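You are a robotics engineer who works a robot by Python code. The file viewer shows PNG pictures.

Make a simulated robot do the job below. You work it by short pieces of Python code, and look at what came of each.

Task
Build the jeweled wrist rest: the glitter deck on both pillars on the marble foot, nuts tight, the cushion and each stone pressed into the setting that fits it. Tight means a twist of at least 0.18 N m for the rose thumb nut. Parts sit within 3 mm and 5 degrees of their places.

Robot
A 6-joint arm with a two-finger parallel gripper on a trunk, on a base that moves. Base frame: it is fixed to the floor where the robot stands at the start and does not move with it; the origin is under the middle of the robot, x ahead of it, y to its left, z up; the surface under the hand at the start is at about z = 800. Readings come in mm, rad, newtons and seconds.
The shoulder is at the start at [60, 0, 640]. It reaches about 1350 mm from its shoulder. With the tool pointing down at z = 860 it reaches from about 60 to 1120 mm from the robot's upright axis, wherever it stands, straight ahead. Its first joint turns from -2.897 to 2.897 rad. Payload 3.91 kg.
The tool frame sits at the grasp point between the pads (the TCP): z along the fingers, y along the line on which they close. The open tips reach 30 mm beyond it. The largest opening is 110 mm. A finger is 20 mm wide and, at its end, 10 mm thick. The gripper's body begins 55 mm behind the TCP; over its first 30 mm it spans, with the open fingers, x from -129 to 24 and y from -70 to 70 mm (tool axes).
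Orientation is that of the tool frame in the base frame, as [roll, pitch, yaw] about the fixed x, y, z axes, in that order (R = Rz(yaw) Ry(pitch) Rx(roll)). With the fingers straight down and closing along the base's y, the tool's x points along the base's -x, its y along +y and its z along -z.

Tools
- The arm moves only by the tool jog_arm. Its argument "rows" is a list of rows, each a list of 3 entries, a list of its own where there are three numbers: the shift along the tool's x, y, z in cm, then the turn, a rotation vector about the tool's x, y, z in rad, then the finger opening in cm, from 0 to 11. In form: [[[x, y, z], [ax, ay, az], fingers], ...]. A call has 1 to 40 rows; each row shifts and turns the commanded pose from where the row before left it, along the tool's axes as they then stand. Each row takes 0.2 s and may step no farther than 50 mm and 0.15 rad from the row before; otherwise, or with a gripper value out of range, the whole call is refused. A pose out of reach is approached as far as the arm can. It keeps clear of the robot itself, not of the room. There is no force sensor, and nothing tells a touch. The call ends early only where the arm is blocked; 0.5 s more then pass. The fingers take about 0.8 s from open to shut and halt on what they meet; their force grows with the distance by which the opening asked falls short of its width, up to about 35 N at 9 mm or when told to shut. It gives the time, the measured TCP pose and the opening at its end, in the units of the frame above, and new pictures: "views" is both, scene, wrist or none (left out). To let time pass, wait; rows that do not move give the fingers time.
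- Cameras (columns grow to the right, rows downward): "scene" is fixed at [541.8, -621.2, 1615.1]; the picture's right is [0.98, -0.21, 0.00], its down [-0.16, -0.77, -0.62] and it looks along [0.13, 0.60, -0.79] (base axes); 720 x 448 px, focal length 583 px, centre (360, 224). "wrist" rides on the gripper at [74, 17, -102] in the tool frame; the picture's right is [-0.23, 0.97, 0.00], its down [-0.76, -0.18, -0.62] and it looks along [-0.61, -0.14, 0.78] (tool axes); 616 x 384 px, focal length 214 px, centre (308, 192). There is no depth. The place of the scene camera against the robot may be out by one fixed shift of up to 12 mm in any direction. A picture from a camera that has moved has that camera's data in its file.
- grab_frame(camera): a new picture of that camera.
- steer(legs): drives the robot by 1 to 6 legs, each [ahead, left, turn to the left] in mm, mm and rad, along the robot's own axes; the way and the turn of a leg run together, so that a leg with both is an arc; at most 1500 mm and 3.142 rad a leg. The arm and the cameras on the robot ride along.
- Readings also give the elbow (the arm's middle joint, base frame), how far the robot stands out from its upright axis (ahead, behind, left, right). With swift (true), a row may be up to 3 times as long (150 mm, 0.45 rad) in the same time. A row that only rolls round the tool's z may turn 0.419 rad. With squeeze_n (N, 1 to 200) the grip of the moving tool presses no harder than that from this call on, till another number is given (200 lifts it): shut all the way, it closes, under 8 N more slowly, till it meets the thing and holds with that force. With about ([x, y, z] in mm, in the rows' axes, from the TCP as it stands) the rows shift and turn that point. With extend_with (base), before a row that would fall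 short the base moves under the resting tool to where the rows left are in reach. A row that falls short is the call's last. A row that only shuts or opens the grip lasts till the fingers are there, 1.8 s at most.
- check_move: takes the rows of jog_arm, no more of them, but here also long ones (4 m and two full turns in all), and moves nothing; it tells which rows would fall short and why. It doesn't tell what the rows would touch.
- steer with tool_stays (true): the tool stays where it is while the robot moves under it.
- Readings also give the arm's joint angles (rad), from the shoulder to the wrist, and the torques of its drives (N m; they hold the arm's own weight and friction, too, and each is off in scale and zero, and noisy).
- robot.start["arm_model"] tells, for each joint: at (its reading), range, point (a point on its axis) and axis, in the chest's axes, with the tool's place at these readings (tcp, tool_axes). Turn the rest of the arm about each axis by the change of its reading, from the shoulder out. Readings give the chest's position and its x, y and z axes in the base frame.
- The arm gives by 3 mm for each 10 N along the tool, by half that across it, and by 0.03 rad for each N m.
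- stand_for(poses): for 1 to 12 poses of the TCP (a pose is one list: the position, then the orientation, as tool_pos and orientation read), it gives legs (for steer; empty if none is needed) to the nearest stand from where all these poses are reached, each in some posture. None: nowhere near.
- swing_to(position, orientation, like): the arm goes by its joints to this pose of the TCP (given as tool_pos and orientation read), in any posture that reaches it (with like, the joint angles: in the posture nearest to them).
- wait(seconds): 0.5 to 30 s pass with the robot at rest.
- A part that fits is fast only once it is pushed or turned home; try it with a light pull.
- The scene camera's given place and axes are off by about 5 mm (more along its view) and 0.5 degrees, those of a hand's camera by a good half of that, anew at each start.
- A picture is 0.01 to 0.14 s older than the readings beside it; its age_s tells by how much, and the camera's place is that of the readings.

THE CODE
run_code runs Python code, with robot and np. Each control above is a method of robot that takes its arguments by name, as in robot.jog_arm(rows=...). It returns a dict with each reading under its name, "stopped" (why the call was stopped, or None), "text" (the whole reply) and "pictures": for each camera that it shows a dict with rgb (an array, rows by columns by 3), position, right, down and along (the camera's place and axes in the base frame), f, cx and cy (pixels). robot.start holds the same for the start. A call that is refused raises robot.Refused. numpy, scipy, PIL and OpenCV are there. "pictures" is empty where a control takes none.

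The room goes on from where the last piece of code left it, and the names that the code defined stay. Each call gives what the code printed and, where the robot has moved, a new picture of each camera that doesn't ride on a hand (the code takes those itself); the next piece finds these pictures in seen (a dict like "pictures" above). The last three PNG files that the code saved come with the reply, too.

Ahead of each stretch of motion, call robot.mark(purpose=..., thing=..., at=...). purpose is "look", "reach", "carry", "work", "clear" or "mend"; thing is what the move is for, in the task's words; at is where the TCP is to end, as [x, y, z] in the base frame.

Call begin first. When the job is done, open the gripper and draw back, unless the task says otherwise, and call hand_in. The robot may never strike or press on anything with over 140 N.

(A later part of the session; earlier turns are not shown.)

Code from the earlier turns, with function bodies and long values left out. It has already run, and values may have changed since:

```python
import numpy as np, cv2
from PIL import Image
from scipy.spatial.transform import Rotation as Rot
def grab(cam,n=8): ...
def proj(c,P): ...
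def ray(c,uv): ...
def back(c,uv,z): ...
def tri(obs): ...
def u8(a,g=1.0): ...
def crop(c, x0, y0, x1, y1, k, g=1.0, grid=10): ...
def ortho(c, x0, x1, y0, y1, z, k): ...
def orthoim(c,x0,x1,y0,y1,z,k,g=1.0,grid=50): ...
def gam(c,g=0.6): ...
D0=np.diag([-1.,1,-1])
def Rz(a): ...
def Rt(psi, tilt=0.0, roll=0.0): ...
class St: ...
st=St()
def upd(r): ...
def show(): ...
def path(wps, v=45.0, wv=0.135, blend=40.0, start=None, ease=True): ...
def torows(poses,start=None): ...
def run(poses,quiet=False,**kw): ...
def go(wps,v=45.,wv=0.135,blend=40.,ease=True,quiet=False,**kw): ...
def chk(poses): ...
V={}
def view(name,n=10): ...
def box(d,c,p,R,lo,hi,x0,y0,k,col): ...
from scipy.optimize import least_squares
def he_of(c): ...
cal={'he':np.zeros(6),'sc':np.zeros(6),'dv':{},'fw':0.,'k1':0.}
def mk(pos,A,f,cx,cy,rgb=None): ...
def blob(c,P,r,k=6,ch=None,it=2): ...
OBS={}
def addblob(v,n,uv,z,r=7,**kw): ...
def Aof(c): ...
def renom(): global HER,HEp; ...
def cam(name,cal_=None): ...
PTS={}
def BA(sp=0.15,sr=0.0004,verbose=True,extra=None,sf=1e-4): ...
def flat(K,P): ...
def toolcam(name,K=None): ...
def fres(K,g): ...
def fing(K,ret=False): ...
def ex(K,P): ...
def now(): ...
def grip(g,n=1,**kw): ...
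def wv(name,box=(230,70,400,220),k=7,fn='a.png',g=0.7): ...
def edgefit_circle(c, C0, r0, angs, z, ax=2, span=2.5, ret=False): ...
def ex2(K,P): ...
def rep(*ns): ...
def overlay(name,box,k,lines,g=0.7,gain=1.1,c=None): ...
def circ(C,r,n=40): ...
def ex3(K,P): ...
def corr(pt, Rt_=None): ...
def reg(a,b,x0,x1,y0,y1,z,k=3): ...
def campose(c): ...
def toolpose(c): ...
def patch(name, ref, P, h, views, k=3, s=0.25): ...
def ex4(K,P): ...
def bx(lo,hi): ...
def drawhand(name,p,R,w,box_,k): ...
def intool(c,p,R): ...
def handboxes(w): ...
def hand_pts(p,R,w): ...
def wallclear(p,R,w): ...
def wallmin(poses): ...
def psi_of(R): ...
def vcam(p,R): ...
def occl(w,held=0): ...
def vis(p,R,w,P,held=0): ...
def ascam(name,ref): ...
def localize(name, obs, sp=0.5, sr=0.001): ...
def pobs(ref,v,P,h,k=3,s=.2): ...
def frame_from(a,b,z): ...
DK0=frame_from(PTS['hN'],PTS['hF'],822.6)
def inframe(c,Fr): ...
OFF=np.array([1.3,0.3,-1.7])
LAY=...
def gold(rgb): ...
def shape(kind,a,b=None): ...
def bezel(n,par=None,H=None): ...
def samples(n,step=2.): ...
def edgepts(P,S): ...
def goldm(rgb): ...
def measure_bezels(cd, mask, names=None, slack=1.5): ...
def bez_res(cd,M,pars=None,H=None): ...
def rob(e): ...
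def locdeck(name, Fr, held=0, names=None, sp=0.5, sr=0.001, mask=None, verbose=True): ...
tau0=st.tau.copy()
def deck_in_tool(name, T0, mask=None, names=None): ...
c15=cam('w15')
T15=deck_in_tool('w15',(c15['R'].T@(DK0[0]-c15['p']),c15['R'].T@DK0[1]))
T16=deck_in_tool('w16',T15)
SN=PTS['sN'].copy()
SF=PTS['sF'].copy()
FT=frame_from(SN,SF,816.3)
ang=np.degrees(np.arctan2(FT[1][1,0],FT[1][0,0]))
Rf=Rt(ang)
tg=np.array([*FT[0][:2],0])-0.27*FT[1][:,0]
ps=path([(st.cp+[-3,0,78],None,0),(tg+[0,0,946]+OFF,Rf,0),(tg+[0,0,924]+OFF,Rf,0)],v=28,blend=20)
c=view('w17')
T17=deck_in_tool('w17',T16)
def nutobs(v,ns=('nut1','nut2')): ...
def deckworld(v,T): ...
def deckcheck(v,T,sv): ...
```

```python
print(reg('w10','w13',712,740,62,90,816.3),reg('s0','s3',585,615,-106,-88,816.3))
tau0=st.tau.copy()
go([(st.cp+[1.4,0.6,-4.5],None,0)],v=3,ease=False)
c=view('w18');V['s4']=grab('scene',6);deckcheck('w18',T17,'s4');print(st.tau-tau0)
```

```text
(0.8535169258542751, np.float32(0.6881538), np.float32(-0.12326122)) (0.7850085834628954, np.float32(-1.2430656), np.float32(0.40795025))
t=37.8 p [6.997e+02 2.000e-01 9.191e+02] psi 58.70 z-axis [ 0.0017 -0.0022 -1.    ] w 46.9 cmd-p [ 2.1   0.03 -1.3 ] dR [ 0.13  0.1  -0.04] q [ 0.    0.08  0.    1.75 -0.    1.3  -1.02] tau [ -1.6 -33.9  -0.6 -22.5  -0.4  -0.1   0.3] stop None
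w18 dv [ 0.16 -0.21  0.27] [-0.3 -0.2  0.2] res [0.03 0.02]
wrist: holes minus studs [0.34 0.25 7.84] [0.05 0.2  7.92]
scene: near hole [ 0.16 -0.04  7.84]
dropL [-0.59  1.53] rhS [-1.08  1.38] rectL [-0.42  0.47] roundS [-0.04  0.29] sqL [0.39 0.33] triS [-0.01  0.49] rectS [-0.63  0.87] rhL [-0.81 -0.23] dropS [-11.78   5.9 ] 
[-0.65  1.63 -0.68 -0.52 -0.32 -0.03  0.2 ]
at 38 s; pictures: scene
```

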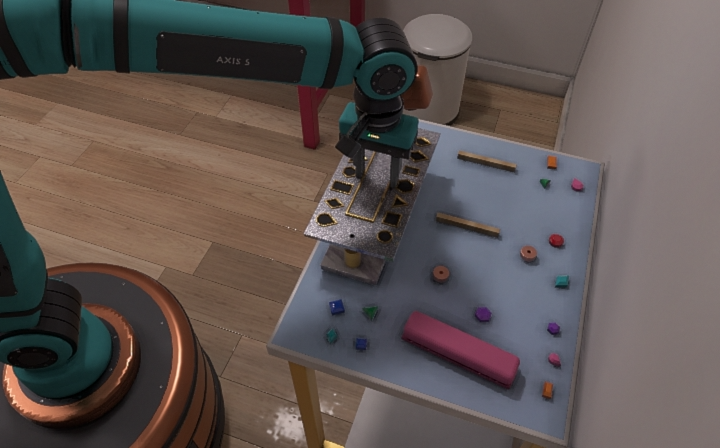

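```python
a=[np.array(crop(gam(V[v]),315,235,390,292,9,1.1)) for v in ('s0','s2','s4')]
Image.fromarray(np.concatenate([np.concatenate(a[:2],1),np.concatenate([a[2],a[2]*0],1)],0)).save('a.png')
for v in ('w11','w12','w13','w14'):
    try:print(v,reg('w10',v,712,736,62,86,816.3),reg('w0',v,712,736,62,86,816.3))
    except Exception as e:print(v,'x')
```

```text
w11 (0.9924630734880556, np.float32(0.02461365), np.float32(-0.1913709)) (0.9516685773741531, np.float32(-0.41743192), np.float32(0.1921563))
w12 (0.954542997986726, np.float32(0.051601376), np.float32(-0.24484809)) (0.9244925164822754, np.float32(-0.39822528), np.float32(0.1289875))
w13 (0.8975771543677926, np.float32(0.5201592), np.float32(-0.08208064)) (0.8048844097497401, np.float32(0.37090698), np.float32(0.26258332))
w14 x
at 38 s; pictures: a.png
```

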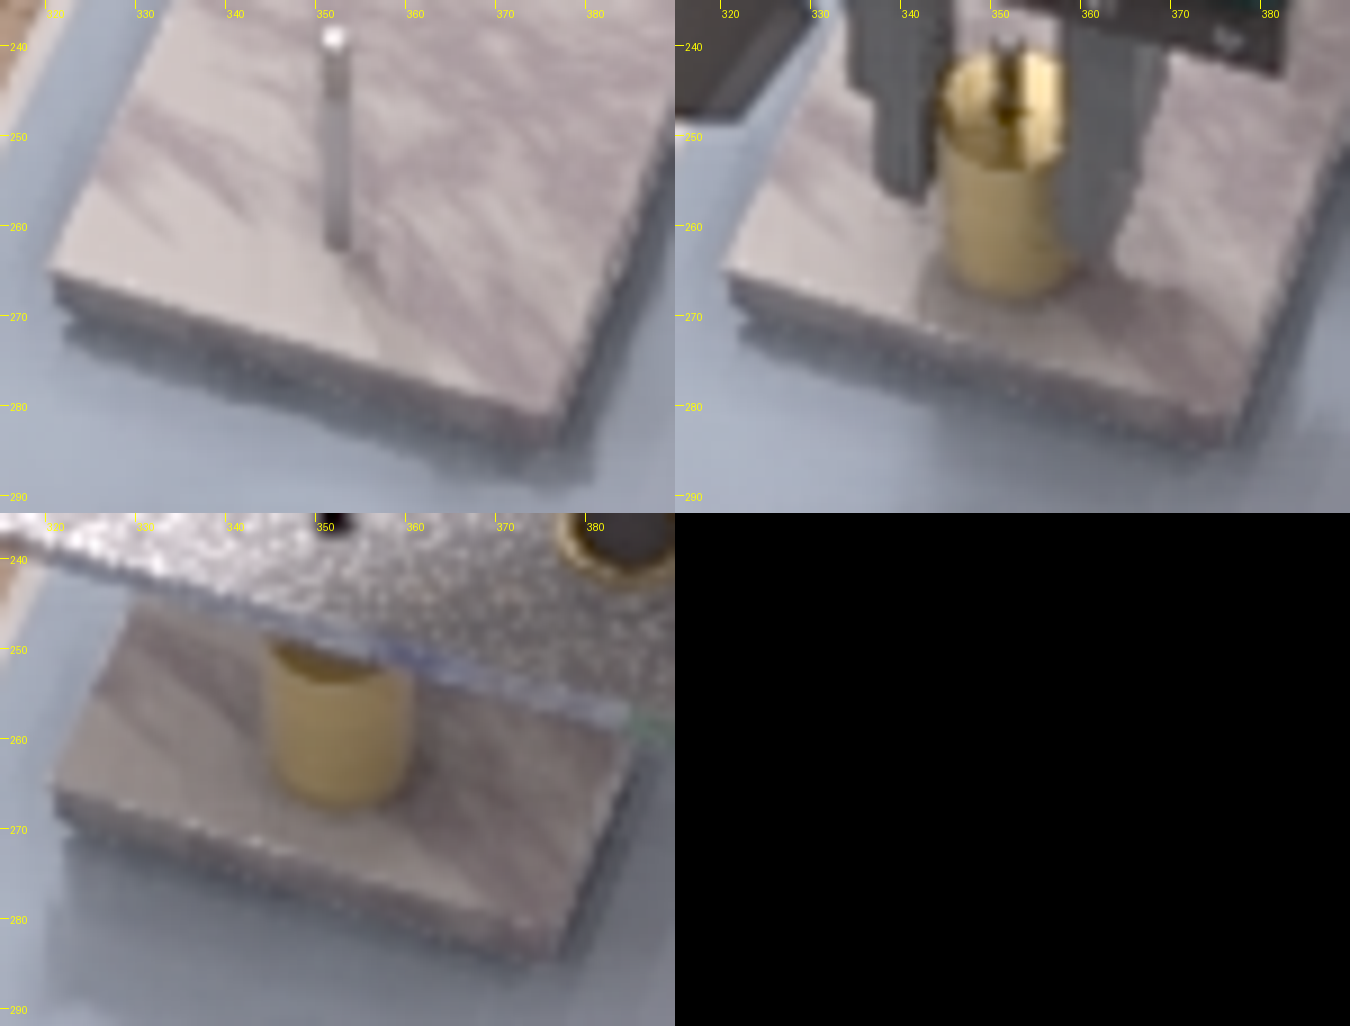

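```python
go([(st.cp+[0,0,-9],None,0)],v=3,ease=False)
c=view('w19',4);T19=deck_in_tool('w19',T17);print(st.tau-tau0)
dr=np.degrees(np.linalg.norm(Rot.from_matrix(T19[1]@T17[1].T).as_rotvec()));print(dr)
if dr<.35 and abs(st.tau[3]-tau0[3])<2.5:
    go([(st.cp+[-0.3,0,-17.5],None,0)],v=6)
    c=view('w20');T20=deck_in_tool('w20',T17);print(st.tau-tau0);V['s5']=grab('scene',6);deckcheck('w20',T20,'s5')
    crop(gam(V['s5']),290,100,450,300,6,1.1).save('a.png')
```

```text
t=38.9 p [700.3  -1.3 910.6] psi 58.70 z-axis [ 0.0017 -0.0022 -1.    ] w 46.9 cmd-p [ 1.5   1.53 -1.8 ] dR [ 0.13  0.1  -0.04] q [ 0.    0.09  0.    1.77 -0.    1.28 -1.02] tau [ -1.4 -35.   -0.5 -22.7  -0.3  -0.    0.1] stop None
w19 n 202 med 0.12 o [-2.700e-01  3.000e-02  3.222e+01] rot [-0.12 -0.08  0.06]
[-0.46  0.52 -0.62 -0.73 -0.24  0.    0.  ]
0.024011684476648046
t=40.0 p [ 6.999e+02 -4.000e-01  8.973e+02] psi 58.71 z-axis [ 0.0034 -0.0032 -1.    ] w 46.9 cmd-p [ 1.6   0.63 -6.  ] dR [ 0.19  0.2  -0.04] q [-0.    0.09  0.    1.79 -0.    1.26 -1.02] tau [ -2.1 -29.2  -1.1 -18.4  -0.    0.    0.2] stop None
w20 n 202 med 0.12 o [-2.800e-01  3.000e-02  3.222e+01] rot [-0.1  -0.05  0.06]
[-1.15  6.32 -1.25  3.57  0.03  0.03  0.17]
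w20 dv [-0.54  0.84 -0.56] [ 0.6  0.1 -0.1] res [0.08 0.04]
wrist: holes minus studs [  0.93   0.99 -14.58] [  0.7    0.91 -14.38]
scene: near hole [  0.95   0.43 -14.58]
dropL [-0.44  1.29] rhS [-0.78  1.47] rectL [-0.41  0.45] roundS [0.01 0.08] sqL [0.72 0.26] triS [0.48 0.72] rectS [-0.29  0.8 ] rhL [-0.7  -0.52] dropS [-10.87   5.43]
at 40 s; pictures: scene, a.png
```

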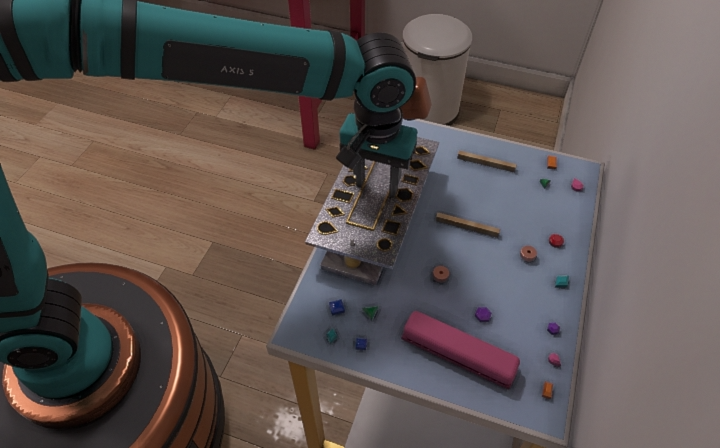

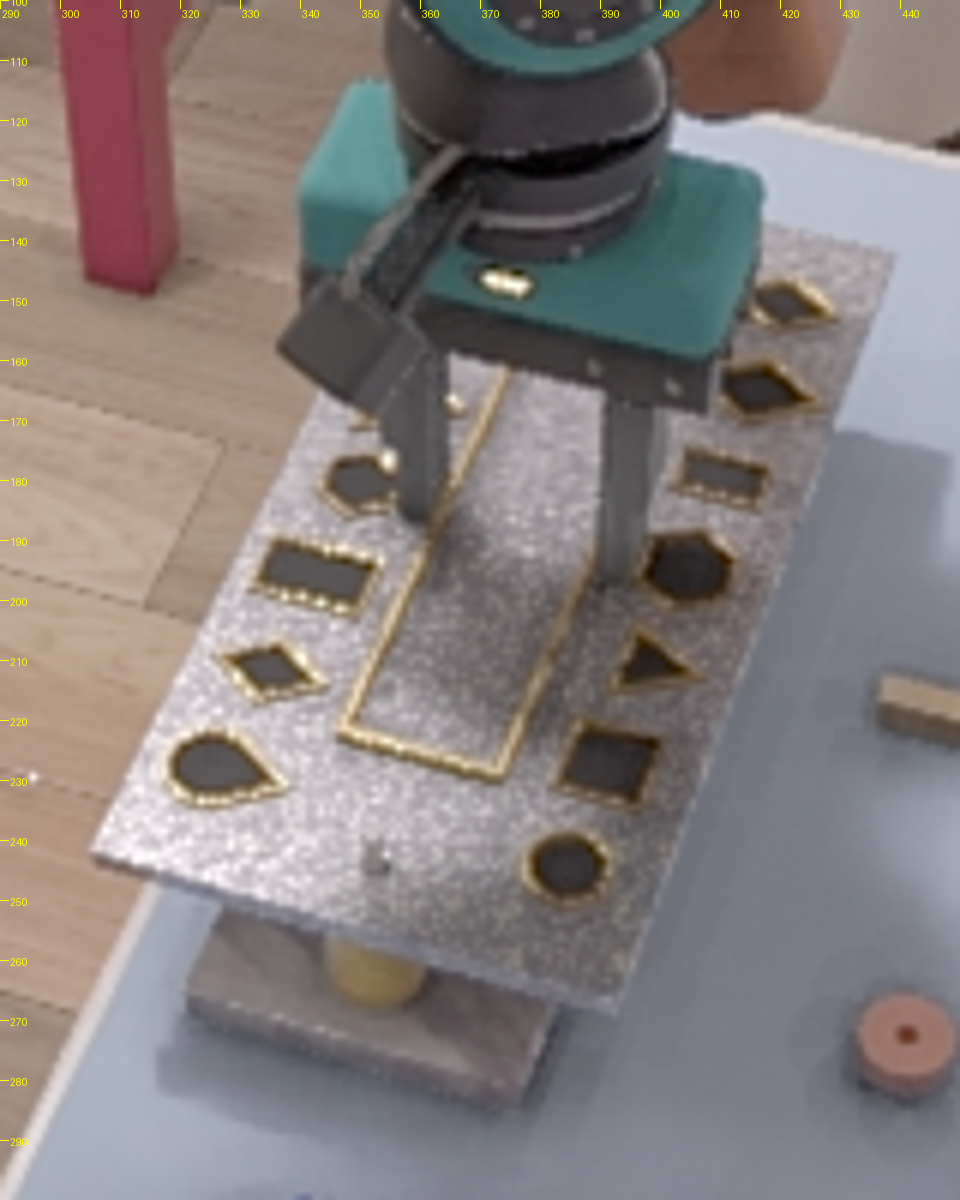

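```python
robot.mark(purpose='clear',thing='glitter deck',at=[700,0,930])
run([(st.cp+[0,0,3.5],st.cR,0),(st.cp+[0,0,3.5],st.cR,50)],quiet=True)
N1=PTS['nut1'];robot.mark(purpose='reach',thing='rose thumb nut',at=[float(N1[0]),float(N1[1]),837])
Rn=Rt(152)
ps=path([(st.cp+[0,0,40],None,48),((N1[0]-5,N1[1]+12,925),Rt(145),42),(np.array([N1[0],N1[1],868])+OFF,Rn,42)],blend=18,v=40,wv=.14)
print([np.round(p[0]).tolist() for p in ps]);chk(ps)
run(ps)
c=wv('w21',(230,90,420,230),7)
Image.fromarray(u8(c['rgb'],1.2)).resize((616*2,384*2),Image.BICUBIC).save('b.png')
```

```text
[[702.0, 0.0, 914.0], [704.0, -6.0, 934.0], [710.0, -19.0, 933.0], [716.0, -32.0, 933.0], [722.0, -45.0, 932.0], [728.0, -58.0, 931.0], [734.0, -71.0, 930.0], [740.0, -83.0, 929.0], [746.0, -96.0, 928.0], [752.0, -109.0, 927.0], [758.0, -122.0, 926.0], [764.0, -135.0, 925.0], [769.0, -145.0, 906.0], [772.0, -151.0, 880.0], [773.0, -153.0, 866.0]]
every row is in reach
t=44.7 p [ 771.3 -154.   866.7] psi 152.10 z-axis [ 1.1e-03 -1.0e-04 -1.0e+00] w 43.1 cmd-p [ 1.66  0.74 -0.4 ] dR [ 0.01  0.06 -0.1 ] q [ 0.21  0.25  0.    1.64  0.    1.25 -2.87] tau [ -0.8 -41.   -0.5 -19.9  -0.2   0.2   0.2] stop None
w21 tool [ 771.58 -154.36  867.31] psi 152.17 z [ 2.e-04 -5.e-04 -1.e+00] cmd-p [ 1.39  1.1  -1.01]
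at 45 s; pictures: scene, a.png, b.png
```

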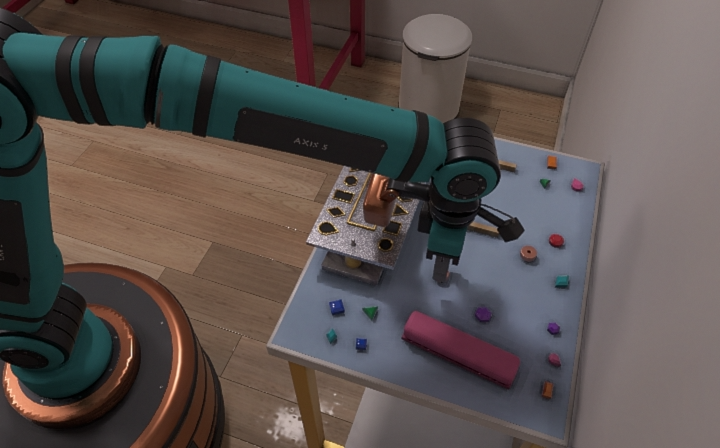

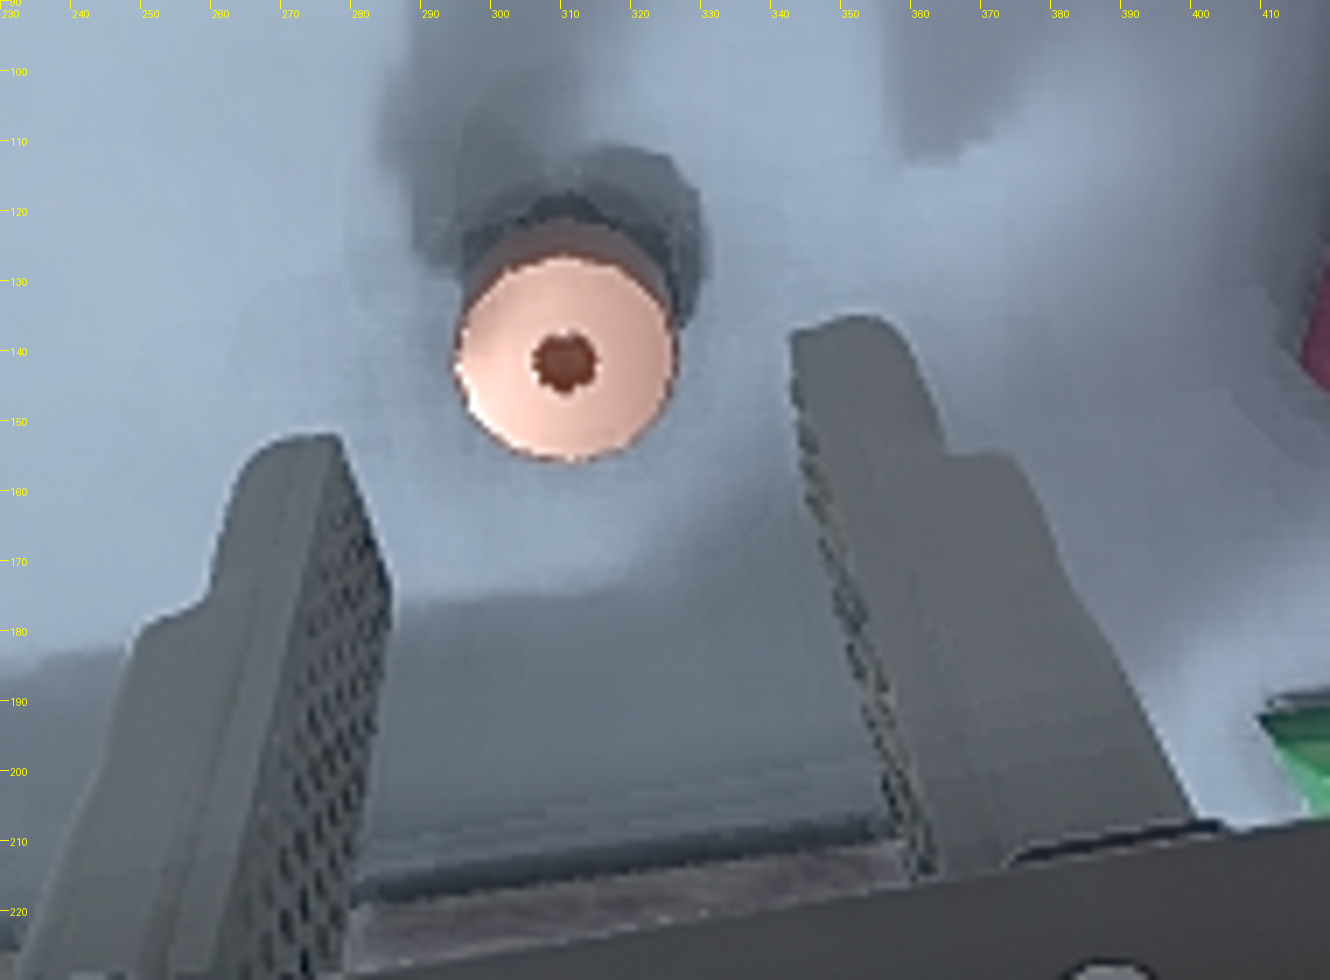

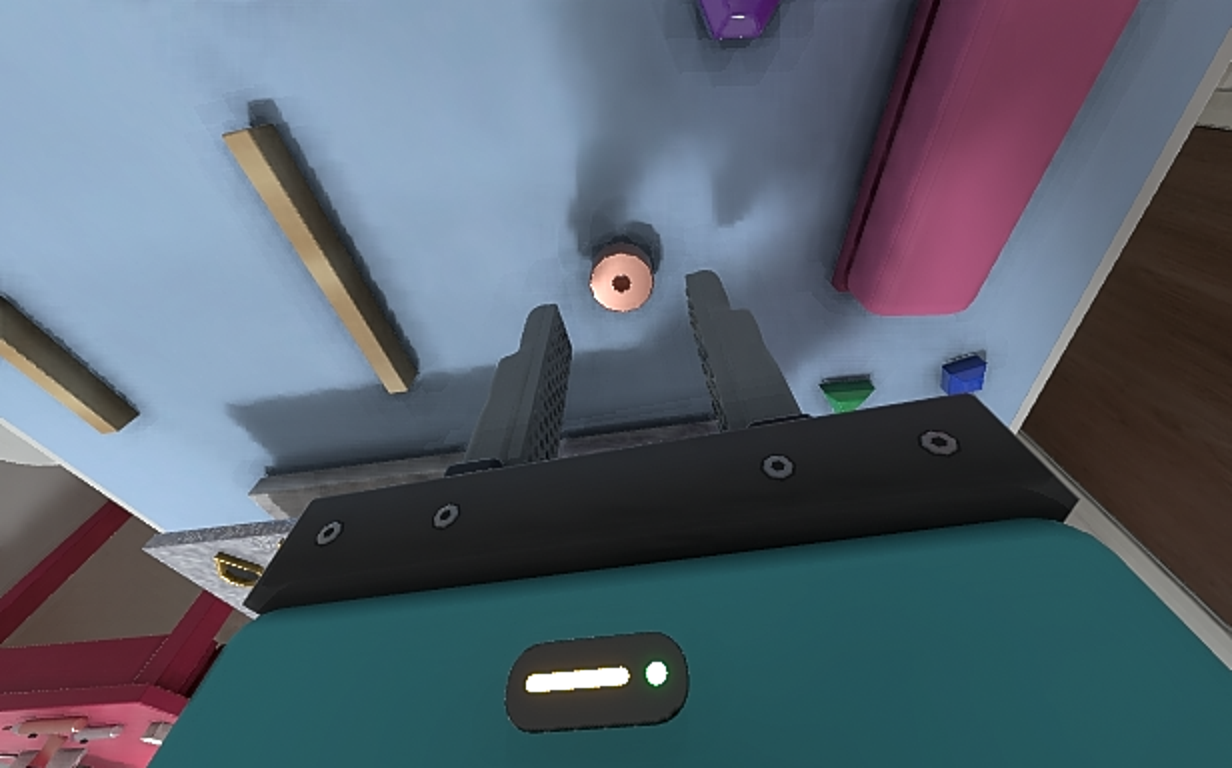

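```python
c=cam('w21');u,P,d=blob(c,PTS['nut1'],7,ch=1);print(P-PTS['nut1'],edgefit_circle(c,P,12.8,np.arange(0,360,5),PTS['nut1'][2]));OBS[('w21','nut1')]=(u,.2)
for v in ('w17','w18','w20'):
    for n in ('nut1','nut2'):OBS[(v,n)]=(blob(cam(v),PTS[n],7,ch=1)[0],.2)
olddv=dict(cal['dv']);oldhe=cal['he'].copy()
BA(sp=.5,sr=.001,extra=ex4,verbose=False);rep('nut1','nut2','sN','sF')
for k in olddv: cal['dv'].setdefault(k,olddv[k])
c=cam('w21');print('nut in tool',c['R'].T@(PTS['nut1']-c['p']),'world',PTS['nut1']-c['p'],fing(cal,True))
```

```text
[ 1.37282186 -0.60542997  0.        ] (array([ 773.10306231, -154.18117566,  814.80680521]), np.float64(12.075984768360186), np.float64(0.1013737450372787))
cost 94.6 dof 241 he [ 0.08 -3.23 -1.9 ] [0.01 0.03 0.11] sd [0.41 0.21 0.76] [0.05 0.07 0.06] sc [ -4.5  -5.1 -11. ] [-0.53  0.06  0.04] fw 0.0
nut1 [ 772.08 -153.36  814.01] s0[0.1 0.1] w0[0.1 0.1] w1[-0.   0.1] w2[ 0.  -0.1] w3[0. 0.] w4[0.1 0. ] w5[-0.  -0.1] w7[-0.1 -0. ] w21[0.  0.1] w17[-0.   0.1] w18[-0.1  0. ] w20[ 0.1 -0. ]
nut2 [ 925.59 -144.48  814.09] s0[-0.   0.2] w0[-0. -0.] w1[0. 0.] w2[-0.   0.1] w3[ 0. -0.] w4[ 0. -0.] w5[-0.1 -0.1] w10[-0.   0.2] w17[ 0.  -0.1] w18[0. 0.] w20[-0.  0.]
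sN [ 636.13 -104.64  878.36] s0[0.1 0.1] w0[-1.1  0.7]
sF [763.11 104.01 878.36] w10[-0.2 -0.9] s0[ 0.3 -0.7]
nut in tool [ 0.53266778 -1.01808402 53.57630105] world [  0.95242286   0.63084637 -53.57644247] (array([ 9.48908744,  0.77692878, 29.88402564]), array([-0.8, -0.2,  0.4, -0.1,  0.6,  0.3,  0.3, -0.3,  0. ,  0. , -0.2,
        0.1, -0.2,  0.1,  0.8, -0.2,  0.1,  0. , -0.4, -0.3]))
at 45 s; pictures: none, as the robot has not moved
```

```python
c=cam('w21');ps=path([(st.cp+[0.9,0.6,836.3-c['p'][2]],None,38)],v=18)
run(ps+[(ps[-1][0],ps[-1][1],0)])
c=wv('w22',(270,110,360,205),10)
c=cam('w22');u,P,d=blob(c,PTS['nut1'],7,ch=1);print(P-PTS['nut1'],c['R'].T@(P-c['p']),edgefit_circle(c,P,12.8,np.arange(0,360,5),PTS['nut1'][2]))
```

```text
t=46.3 p [ 771.7 -154.2  835.6] psi 152.15 z-axis [-0.0025  0.0018 -1.    ] w 24.3 cmd-p [ 2.16  1.54 -0.59] dR [-0.1  -0.14 -0.15] q [ 0.21  0.26  0.    1.68  0.    1.2  -2.87] tau [ -1.3 -44.   -1.4 -20.5  -0.3   0.3   0.1] stop None
w22 tool [ 772.4  -153.65  836.49] psi 152.22 z [-0.0032  0.0023 -1.    ] cmd-p [ 1.46  0.99 -1.48]
[0.47473374 0.03263086 0.        ] [ 0.07038538 -0.34685358 22.47921611] (array([ 772.60069642, -153.30407558,  814.01194371]), np.float64(12.262926680119685), np.float64(0.20124276060314106))
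at 46 s; pictures: scene, a.png
```

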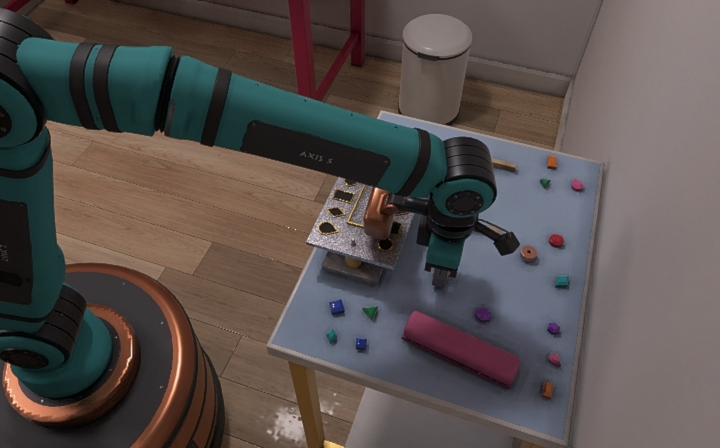

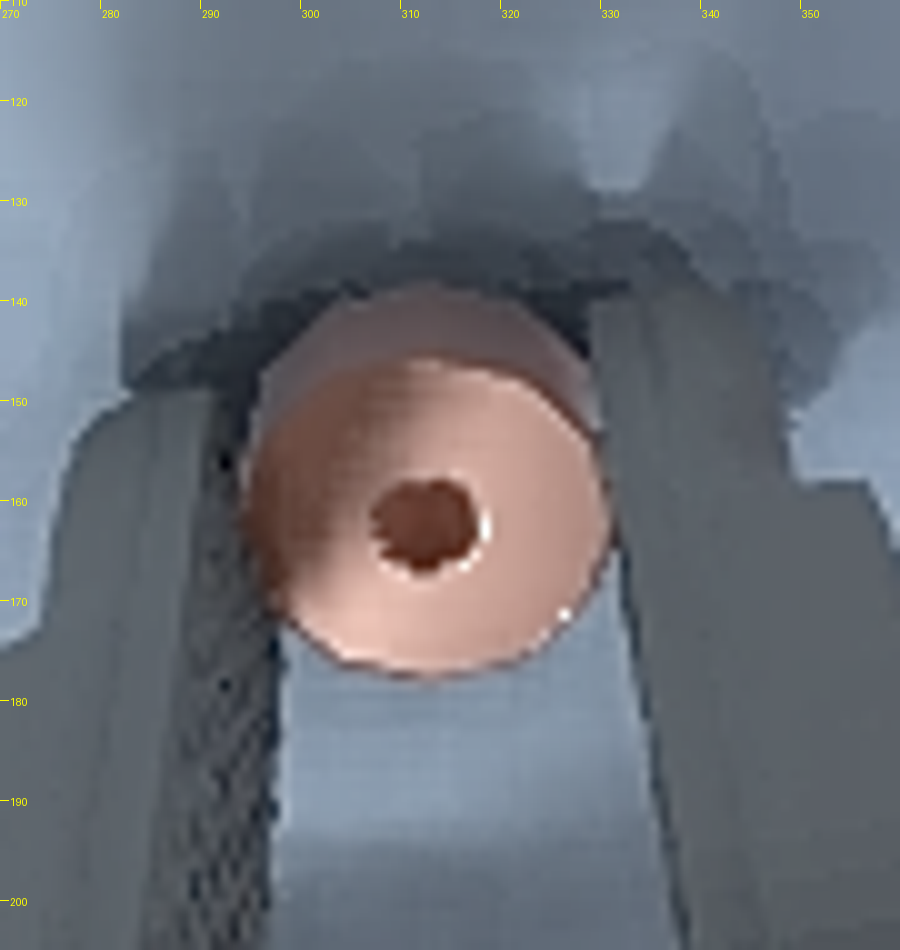

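```python
SN=PTS['sN'].copy();SF=PTS['sF'].copy()
robot.mark(purpose='carry',thing='rose thumb nut',at=[float(SN[0]),float(SN[1]),915])
Rn=Rt(157)
ps=path([(st.cp+[0,0,85],None,0),(np.array([SN[0]+25,SN[1]-9,960])+OFF,Rn,0),(np.array([SN[0],SN[1],951])+OFF,Rn,0)],blend=22,v=42)
print([np.round(p[0]).tolist() for p in ps]);chk(ps)
run(ps)
c=wv('w23',(270,100,360,195),10)
Image.fromarray(u8(c['rgb'],1.2)).resize((616*2,384*2),Image.BICUBIC).save('b.png')
```

```text
[[774.0, -153.0, 853.0], [774.0, -153.0, 890.0], [766.0, -150.0, 920.0], [736.0, -139.0, 933.0], [704.0, -128.0, 944.0], [671.0, -116.0, 954.0], [649.0, -108.0, 953.0], [637.0, -104.0, 949.0]]
every row is in reach
t=48.6 p [ 637.  -105.6  951.3] psi 156.91 z-axis [ 0.001   0.0024 -1.    ] w 24.3 cmd-p [ 0.43  1.26 -2.  ] dR [-0.14  0.06  0.09] q [ 0.18 -0.01  0.    1.8   0.    1.35 -2.92] tau [ -1.6 -25.5  -0.2 -19.8  -0.3   0.2   0.1] stop None
w23 tool [ 636.95 -105.29  951.03] psi 156.99 z [ 1.0e-04  2.1e-03 -1.0e+00] cmd-p [ 0.48  0.94 -1.73]
at 49 s; pictures: scene, a.png, b.png
```

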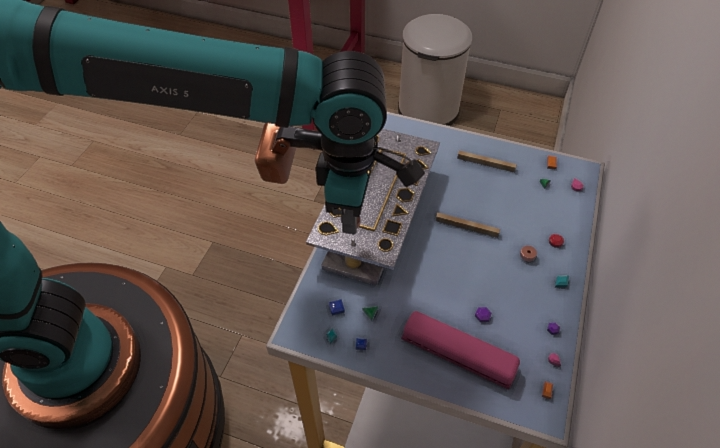

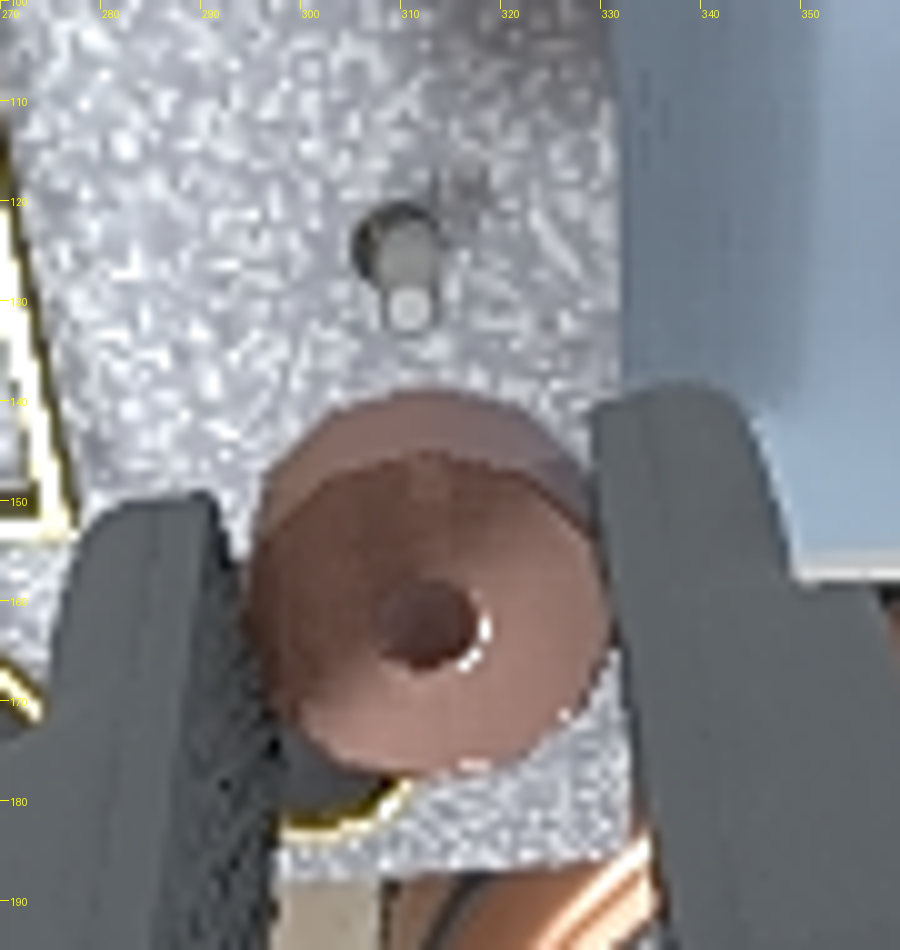

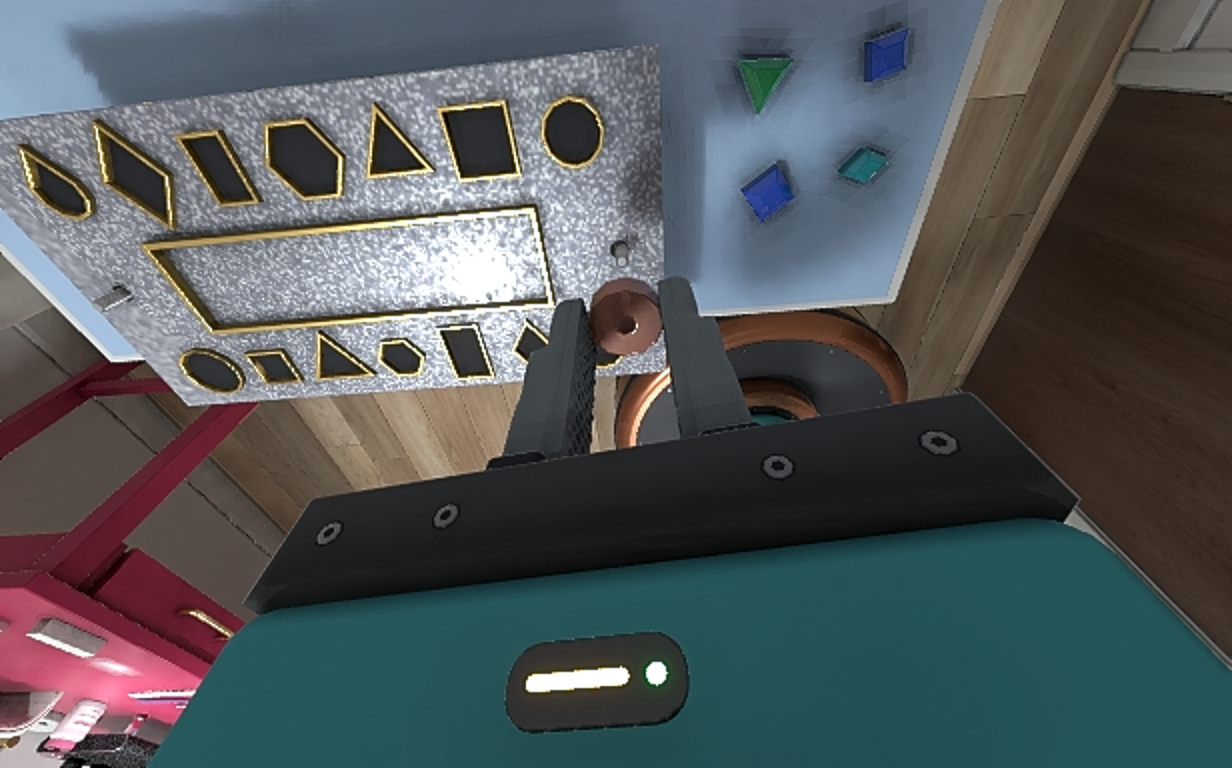

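```python
def fitdeck(name,Fr0,held=0,mask=None):
    c=cam(name);m=occl(V[name]['w'],held) if mask is None else mask
    T=deck_in_tool(name,(c['R'].T@(Fr0[0]-c['p']),c['R'].T@Fr0[1]),mask=m);o,B=deckworld(name,T)
    print('deck',o.round(2),'ang %.2f'%np.degrees(np.arctan2(B[1,0],B[0,0])),'normal',B[:,2].round(4));return o,B
FT=frame_from(SN,SF,864.);o,B=fitdeck('w23',(FT[0]+[.8,.8,0],FT[1]),1)
DK=frame_from(o-B[:,0],o+B[:,0],o[2]);c=locdeck('w23',DK,1);cd=inframe(c,DK)
for z in (13.5,14.5,15.5):print(z,back(cd,(310.9,130.7),z).round(2),(DK[0]+DK[1]@back(cd,(310.9,130.7),z)).round(2))
print('old',DK[1].T@(SN-DK[0]),DK[1].T@(SF-DK[0]))
a=overlay('w23',(298,113,324,139),25,[circ((-122.1,0,0),4)],c=cd);b=overlay('w23',(42,135,72,161),25,[circ((122.1,0,0),4)],c=cd)
Image.fromarray(np.concatenate([np.array(a),np.array(b)],1)).save('a.png')
tc=toolcam('w23');print(blob(tc,(0,0,22.5),6,ch=1)[1],edgefit_circle(tc,(0,0),12.6,np.arange(0,360,5),22.5),[edgefit_circle(tc,(0,0),12.6,np.arange(-50,51,4),z) for z in (35.5,36.5)])
```

```text
w23 n 440 med 0.19 o [  18.58 -122.26   87.98] rot [ 0.1   0.15 98.08]
deck [7.0185e+02 1.6000e-01 8.6328e+02] ang 58.91 normal [-2.2e-03 -4.0e-04  1.0e+00]
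w23 n 441 med 0.19 dv [0.04 0.03 0.  ] [-0.1  0.6 -0.2] tool in deck [-123.77    1.11   87.76]
13.5 [-122.92    0.13   13.5 ] [ 638.28 -105.04  876.78]
14.5 [-122.94   -0.29   14.5 ] [ 638.62 -105.27  877.78]
15.5 [-122.97   -0.7    15.5 ] [ 638.96 -105.51  878.78]
old [-123.69010435    2.16866482   15.07706472] [120.56175926   1.16826107  15.08036332]
[ 0.5754102  -0.48086619 22.5       ] (array([-0.08218109, -0.28911095, 22.5       ]), np.float64(12.48860902507438), np.float64(0.3286518729663195)) [(array([-2.15036866, -0.26574243, 35.5       ]), np.float64(13.300722499605067), np.float64(0.08066719707489245)), (array([-2.70772312, -0.34881541, 36.5       ]), np.float64(13.397117548797874), np.float64(0.07598202408880184))]
at 49 s; pictures: a.png
```

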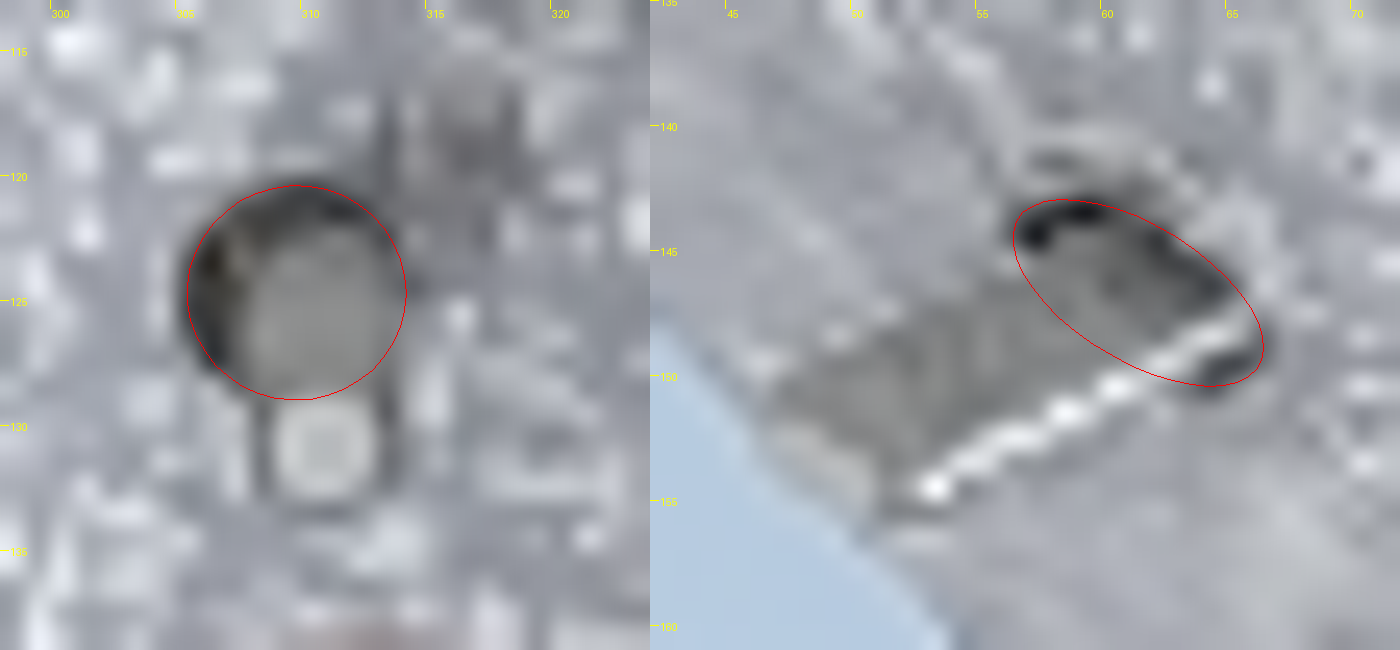

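```python
for z in (12.5,13.5,14.5):print(z,back(cd,(48.8,153.3),z).round(2))
sN_d=np.array([-122.95,0.3,13.5]);nut_t=np.array([0.1,-0.35,35.3])
def todeck(c,Fr=None):
    Fr=Fr or DK;return Fr[1].T@(c['p']-Fr[0]),Fr[1].T@c['R']
p,R=todeck(cam('w23'));d=sN_d+[0,0,2.5]-(p+R@nut_t);print(d)
go([(st.cp+DK[1]@d,None,0)],v=14)
c=wv('w24',(270,100,360,195),10);c=locdeck('w24',DK,1);p,R=todeck(c);print('nut-stud',p+R@nut_t-sN_d)
```

```text
12.5 [123.1    0.36  12.5 ]
13.5 [ 1.217e+02 -5.000e-02  1.350e+01]
14.5 [120.29  -0.46  14.5 ]
[  0.41065578  -0.81295784 -36.45726681]
t=50.0 p [ 637.  -105.3  913.2] psi 156.91 z-axis [ 0.0029  0.0016 -1.    ] w 24.3 cmd-p [ 1.34  0.89 -0.36] dR [-0.09  0.16  0.09] q [ 0.18 -0.    0.    1.86  0.    1.28 -2.92] tau [ -0.5 -27.2   0.2 -21.5  -0.2   0.1   0.2] stop None
w24 tool [ 637.52 -104.93  914.19] psi 156.93 z [ 0.0013  0.0012 -1.    ] cmd-p [ 0.81  0.52 -1.35]
w24 n 414 med 0.2 dv [ 0.24 -0.24 -0.26] [ 0.1 -0.1  0.4] tool in deck [-123.3     0.5    50.66]
nut-stud [0.07270781 0.12973581 1.85760489]
at 50 s; pictures: scene, a.png
```

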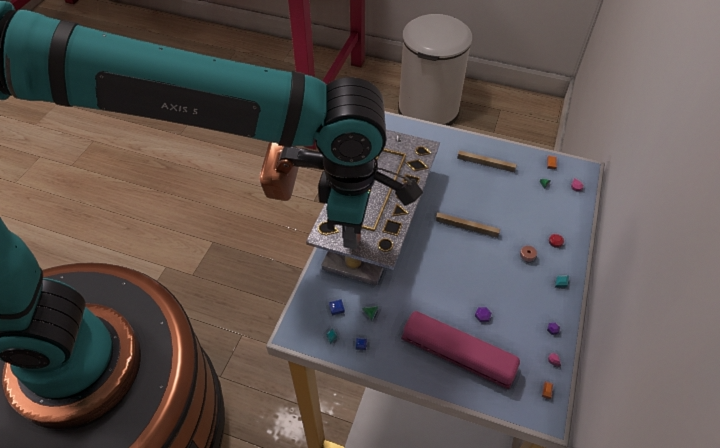

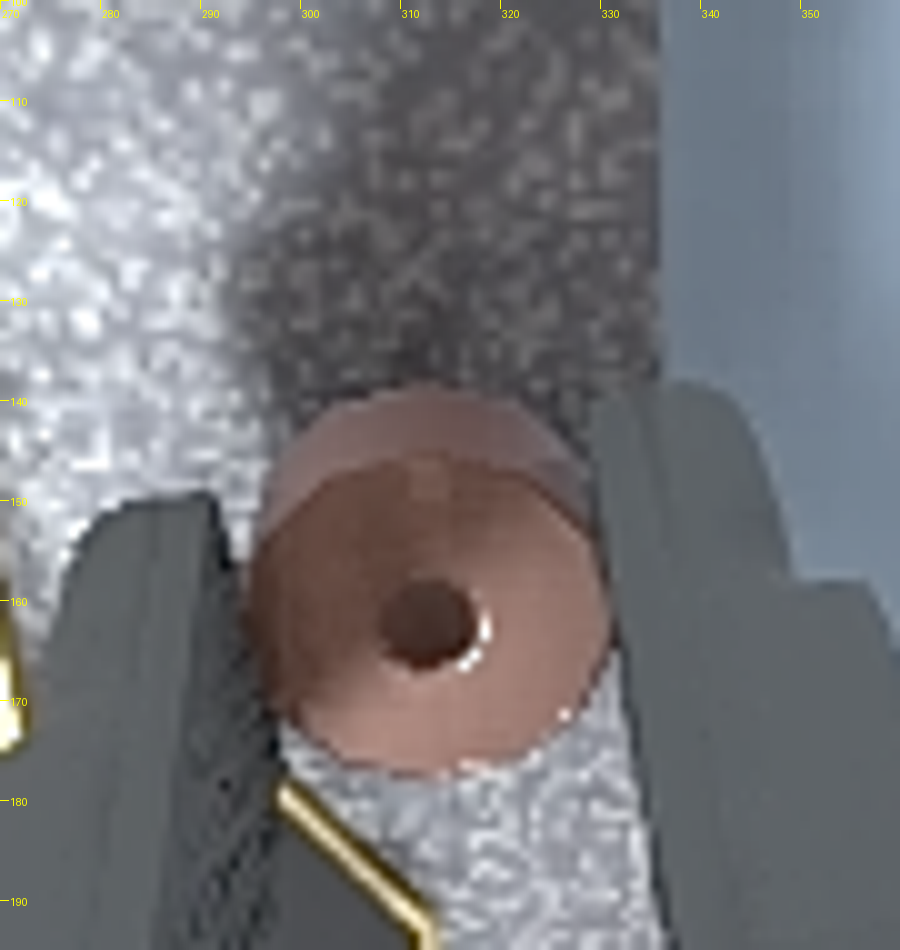

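```python
tau0=st.tau.copy()
go([(st.cp+[0,0,-6],None,0)],v=2,ease=False)
c=wv('w25',(270,100,360,195),10);c=locdeck('w25',DK,1);p,R=todeck(c);print('nut-stud',p+R@nut_t-sN_d,st.tau-tau0)
```

```text
t=51.0 p [ 636.6 -106.7  908.9] psi 156.91 z-axis [ 0.0029  0.0016 -1.    ] w 24.3 cmd-p [ 1.74  2.29 -2.06] dR [-0.09  0.16  0.09] q [ 0.18  0.    0.    1.87  0.    1.27 -2.92] tau [ -1.4 -26.2  -0.5 -18.7  -0.5   0.3   0.1] stop None
w25 tool [ 636.79 -105.92  909.27] psi 156.97 z [ 0.0012  0.0017 -1.    ] cmd-p [ 1.55  1.5  -2.43]
w25 n 406 med 0.18 dv [ 0.78  0.6  -0.41] [-0.  -0.1 -0.1] tool in deck [-123.52    0.59   45.58]
nut-stud [-0.13789407  0.22773123 -3.21623059] [-0.88  1.   -0.75  2.81 -0.28  0.17 -0.06]
at 51 s; pictures: scene, a.png
```

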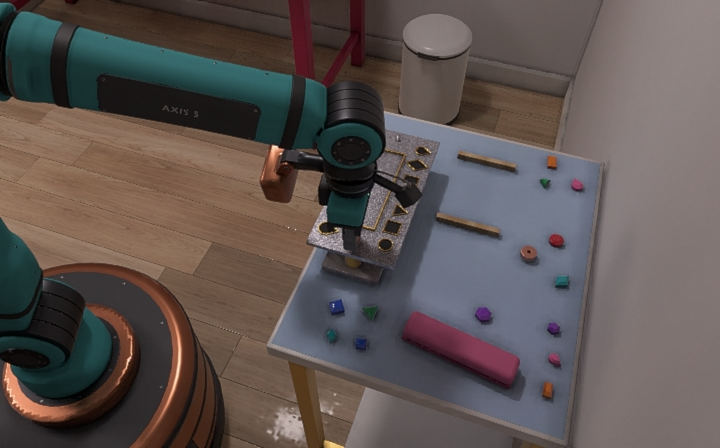

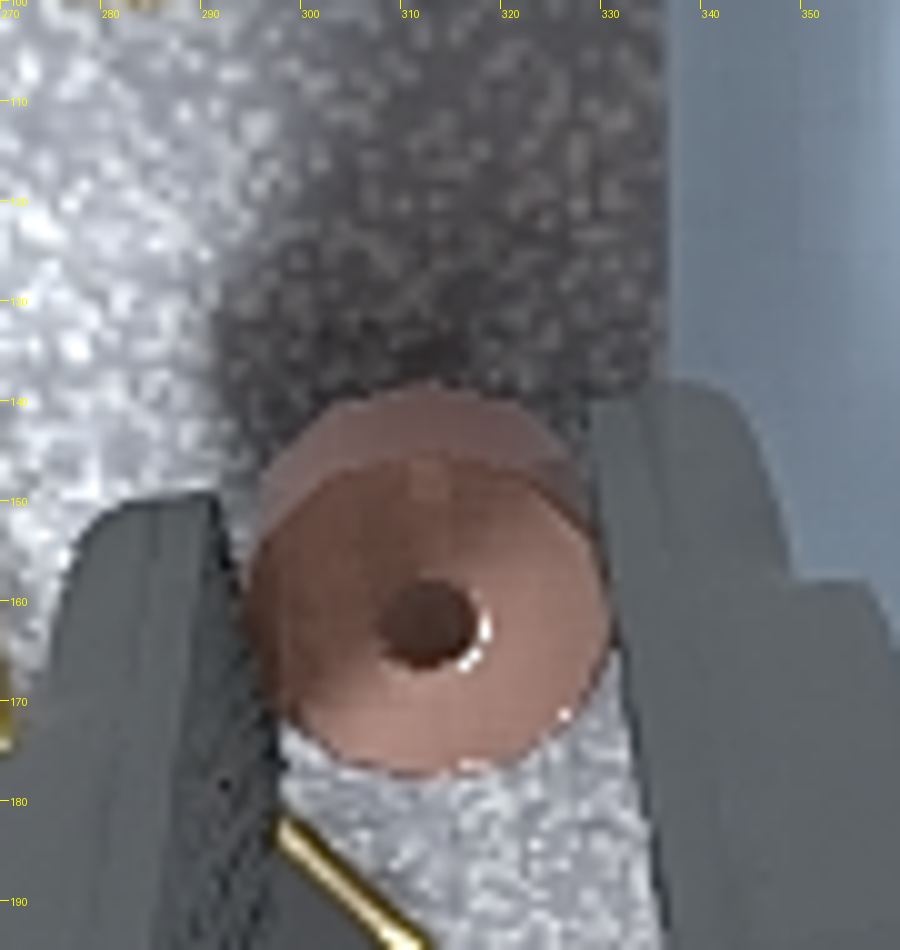

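```python
robot.mark(purpose='work',thing='rose thumb nut',at=[637,-105.5,899])
def rollposes(ang,dz=0.,g=None,step=0.40,p=None,R=None):
    # ang in rad, + is clockwise from above
    n=int(np.ceil(abs(ang)/step));p=st.cp if p is None else p;R=st.cR if R is None else R
    return [(p+[0,0,dz*(i+1)/n],R@Rot.from_rotvec([0,0,ang*(i+1)/n]).as_matrix(),st.g if g is None else g) for i in range(n)]
def torows(poses,start=None):
    p,R=start if start else (st.cp,st.cR);rows=[]
    for q,Q,g in poses:
        rows.append([[round(float(x),7) for x in R.T@(q-p)/10],[round(float(x),9) for x in Rot.from_matrix(R.T@Q).as_rotvec()],float(np.clip(g/10,0,11))]);p,R=q,Q
    return rows
try: run(rollposes(2.8,-0.8,step=.35))
except robot.Refused as e:
    print(e);run([(st.cp+[0,0,-.6],st.cR,0)]+rollposes(2.8,0,step=.35,p=st.cp+[0,0,-.6]))
c=wv('w26',(270,100,360,195),10);c=locdeck('w26',DK,1);p,R=todeck(c);print('nut-stud',p+R@nut_t-sN_d,st.tau-tau0)
```

```text
t=53.3 p [ 636.8 -106.8  908.5] psi -3.36 z-axis [-0.0019  0.0017 -1.    ] w 23.1 cmd-p [ 1.54  2.39 -2.46] dR [-0.1  -0.11 -0.07] q [ 0.18  0.    0.    1.87  0.    1.27 -0.13] tau [ -1.  -27.2   0.  -20.4  -0.4   0.   -0.1] stop None
w26 tool [ 636.4  -105.63  909.06] psi -3.28 z [-2.0e-04  1.2e-03 -1.0e+00] cmd-p [ 1.94  1.21 -3.02]
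w26 n 285 med 0.14 dv [ 0.97  0.37 -0.39] [ 0.8 -1.3  3.1] tool in deck [-123.57    0.79   45.39]
nut-stud [-0.90033546  0.41721067 -3.41212597] [-0.46 -0.09 -0.19  1.07 -0.18 -0.1  -0.29]
at 53 s; pictures: scene, a.png
```

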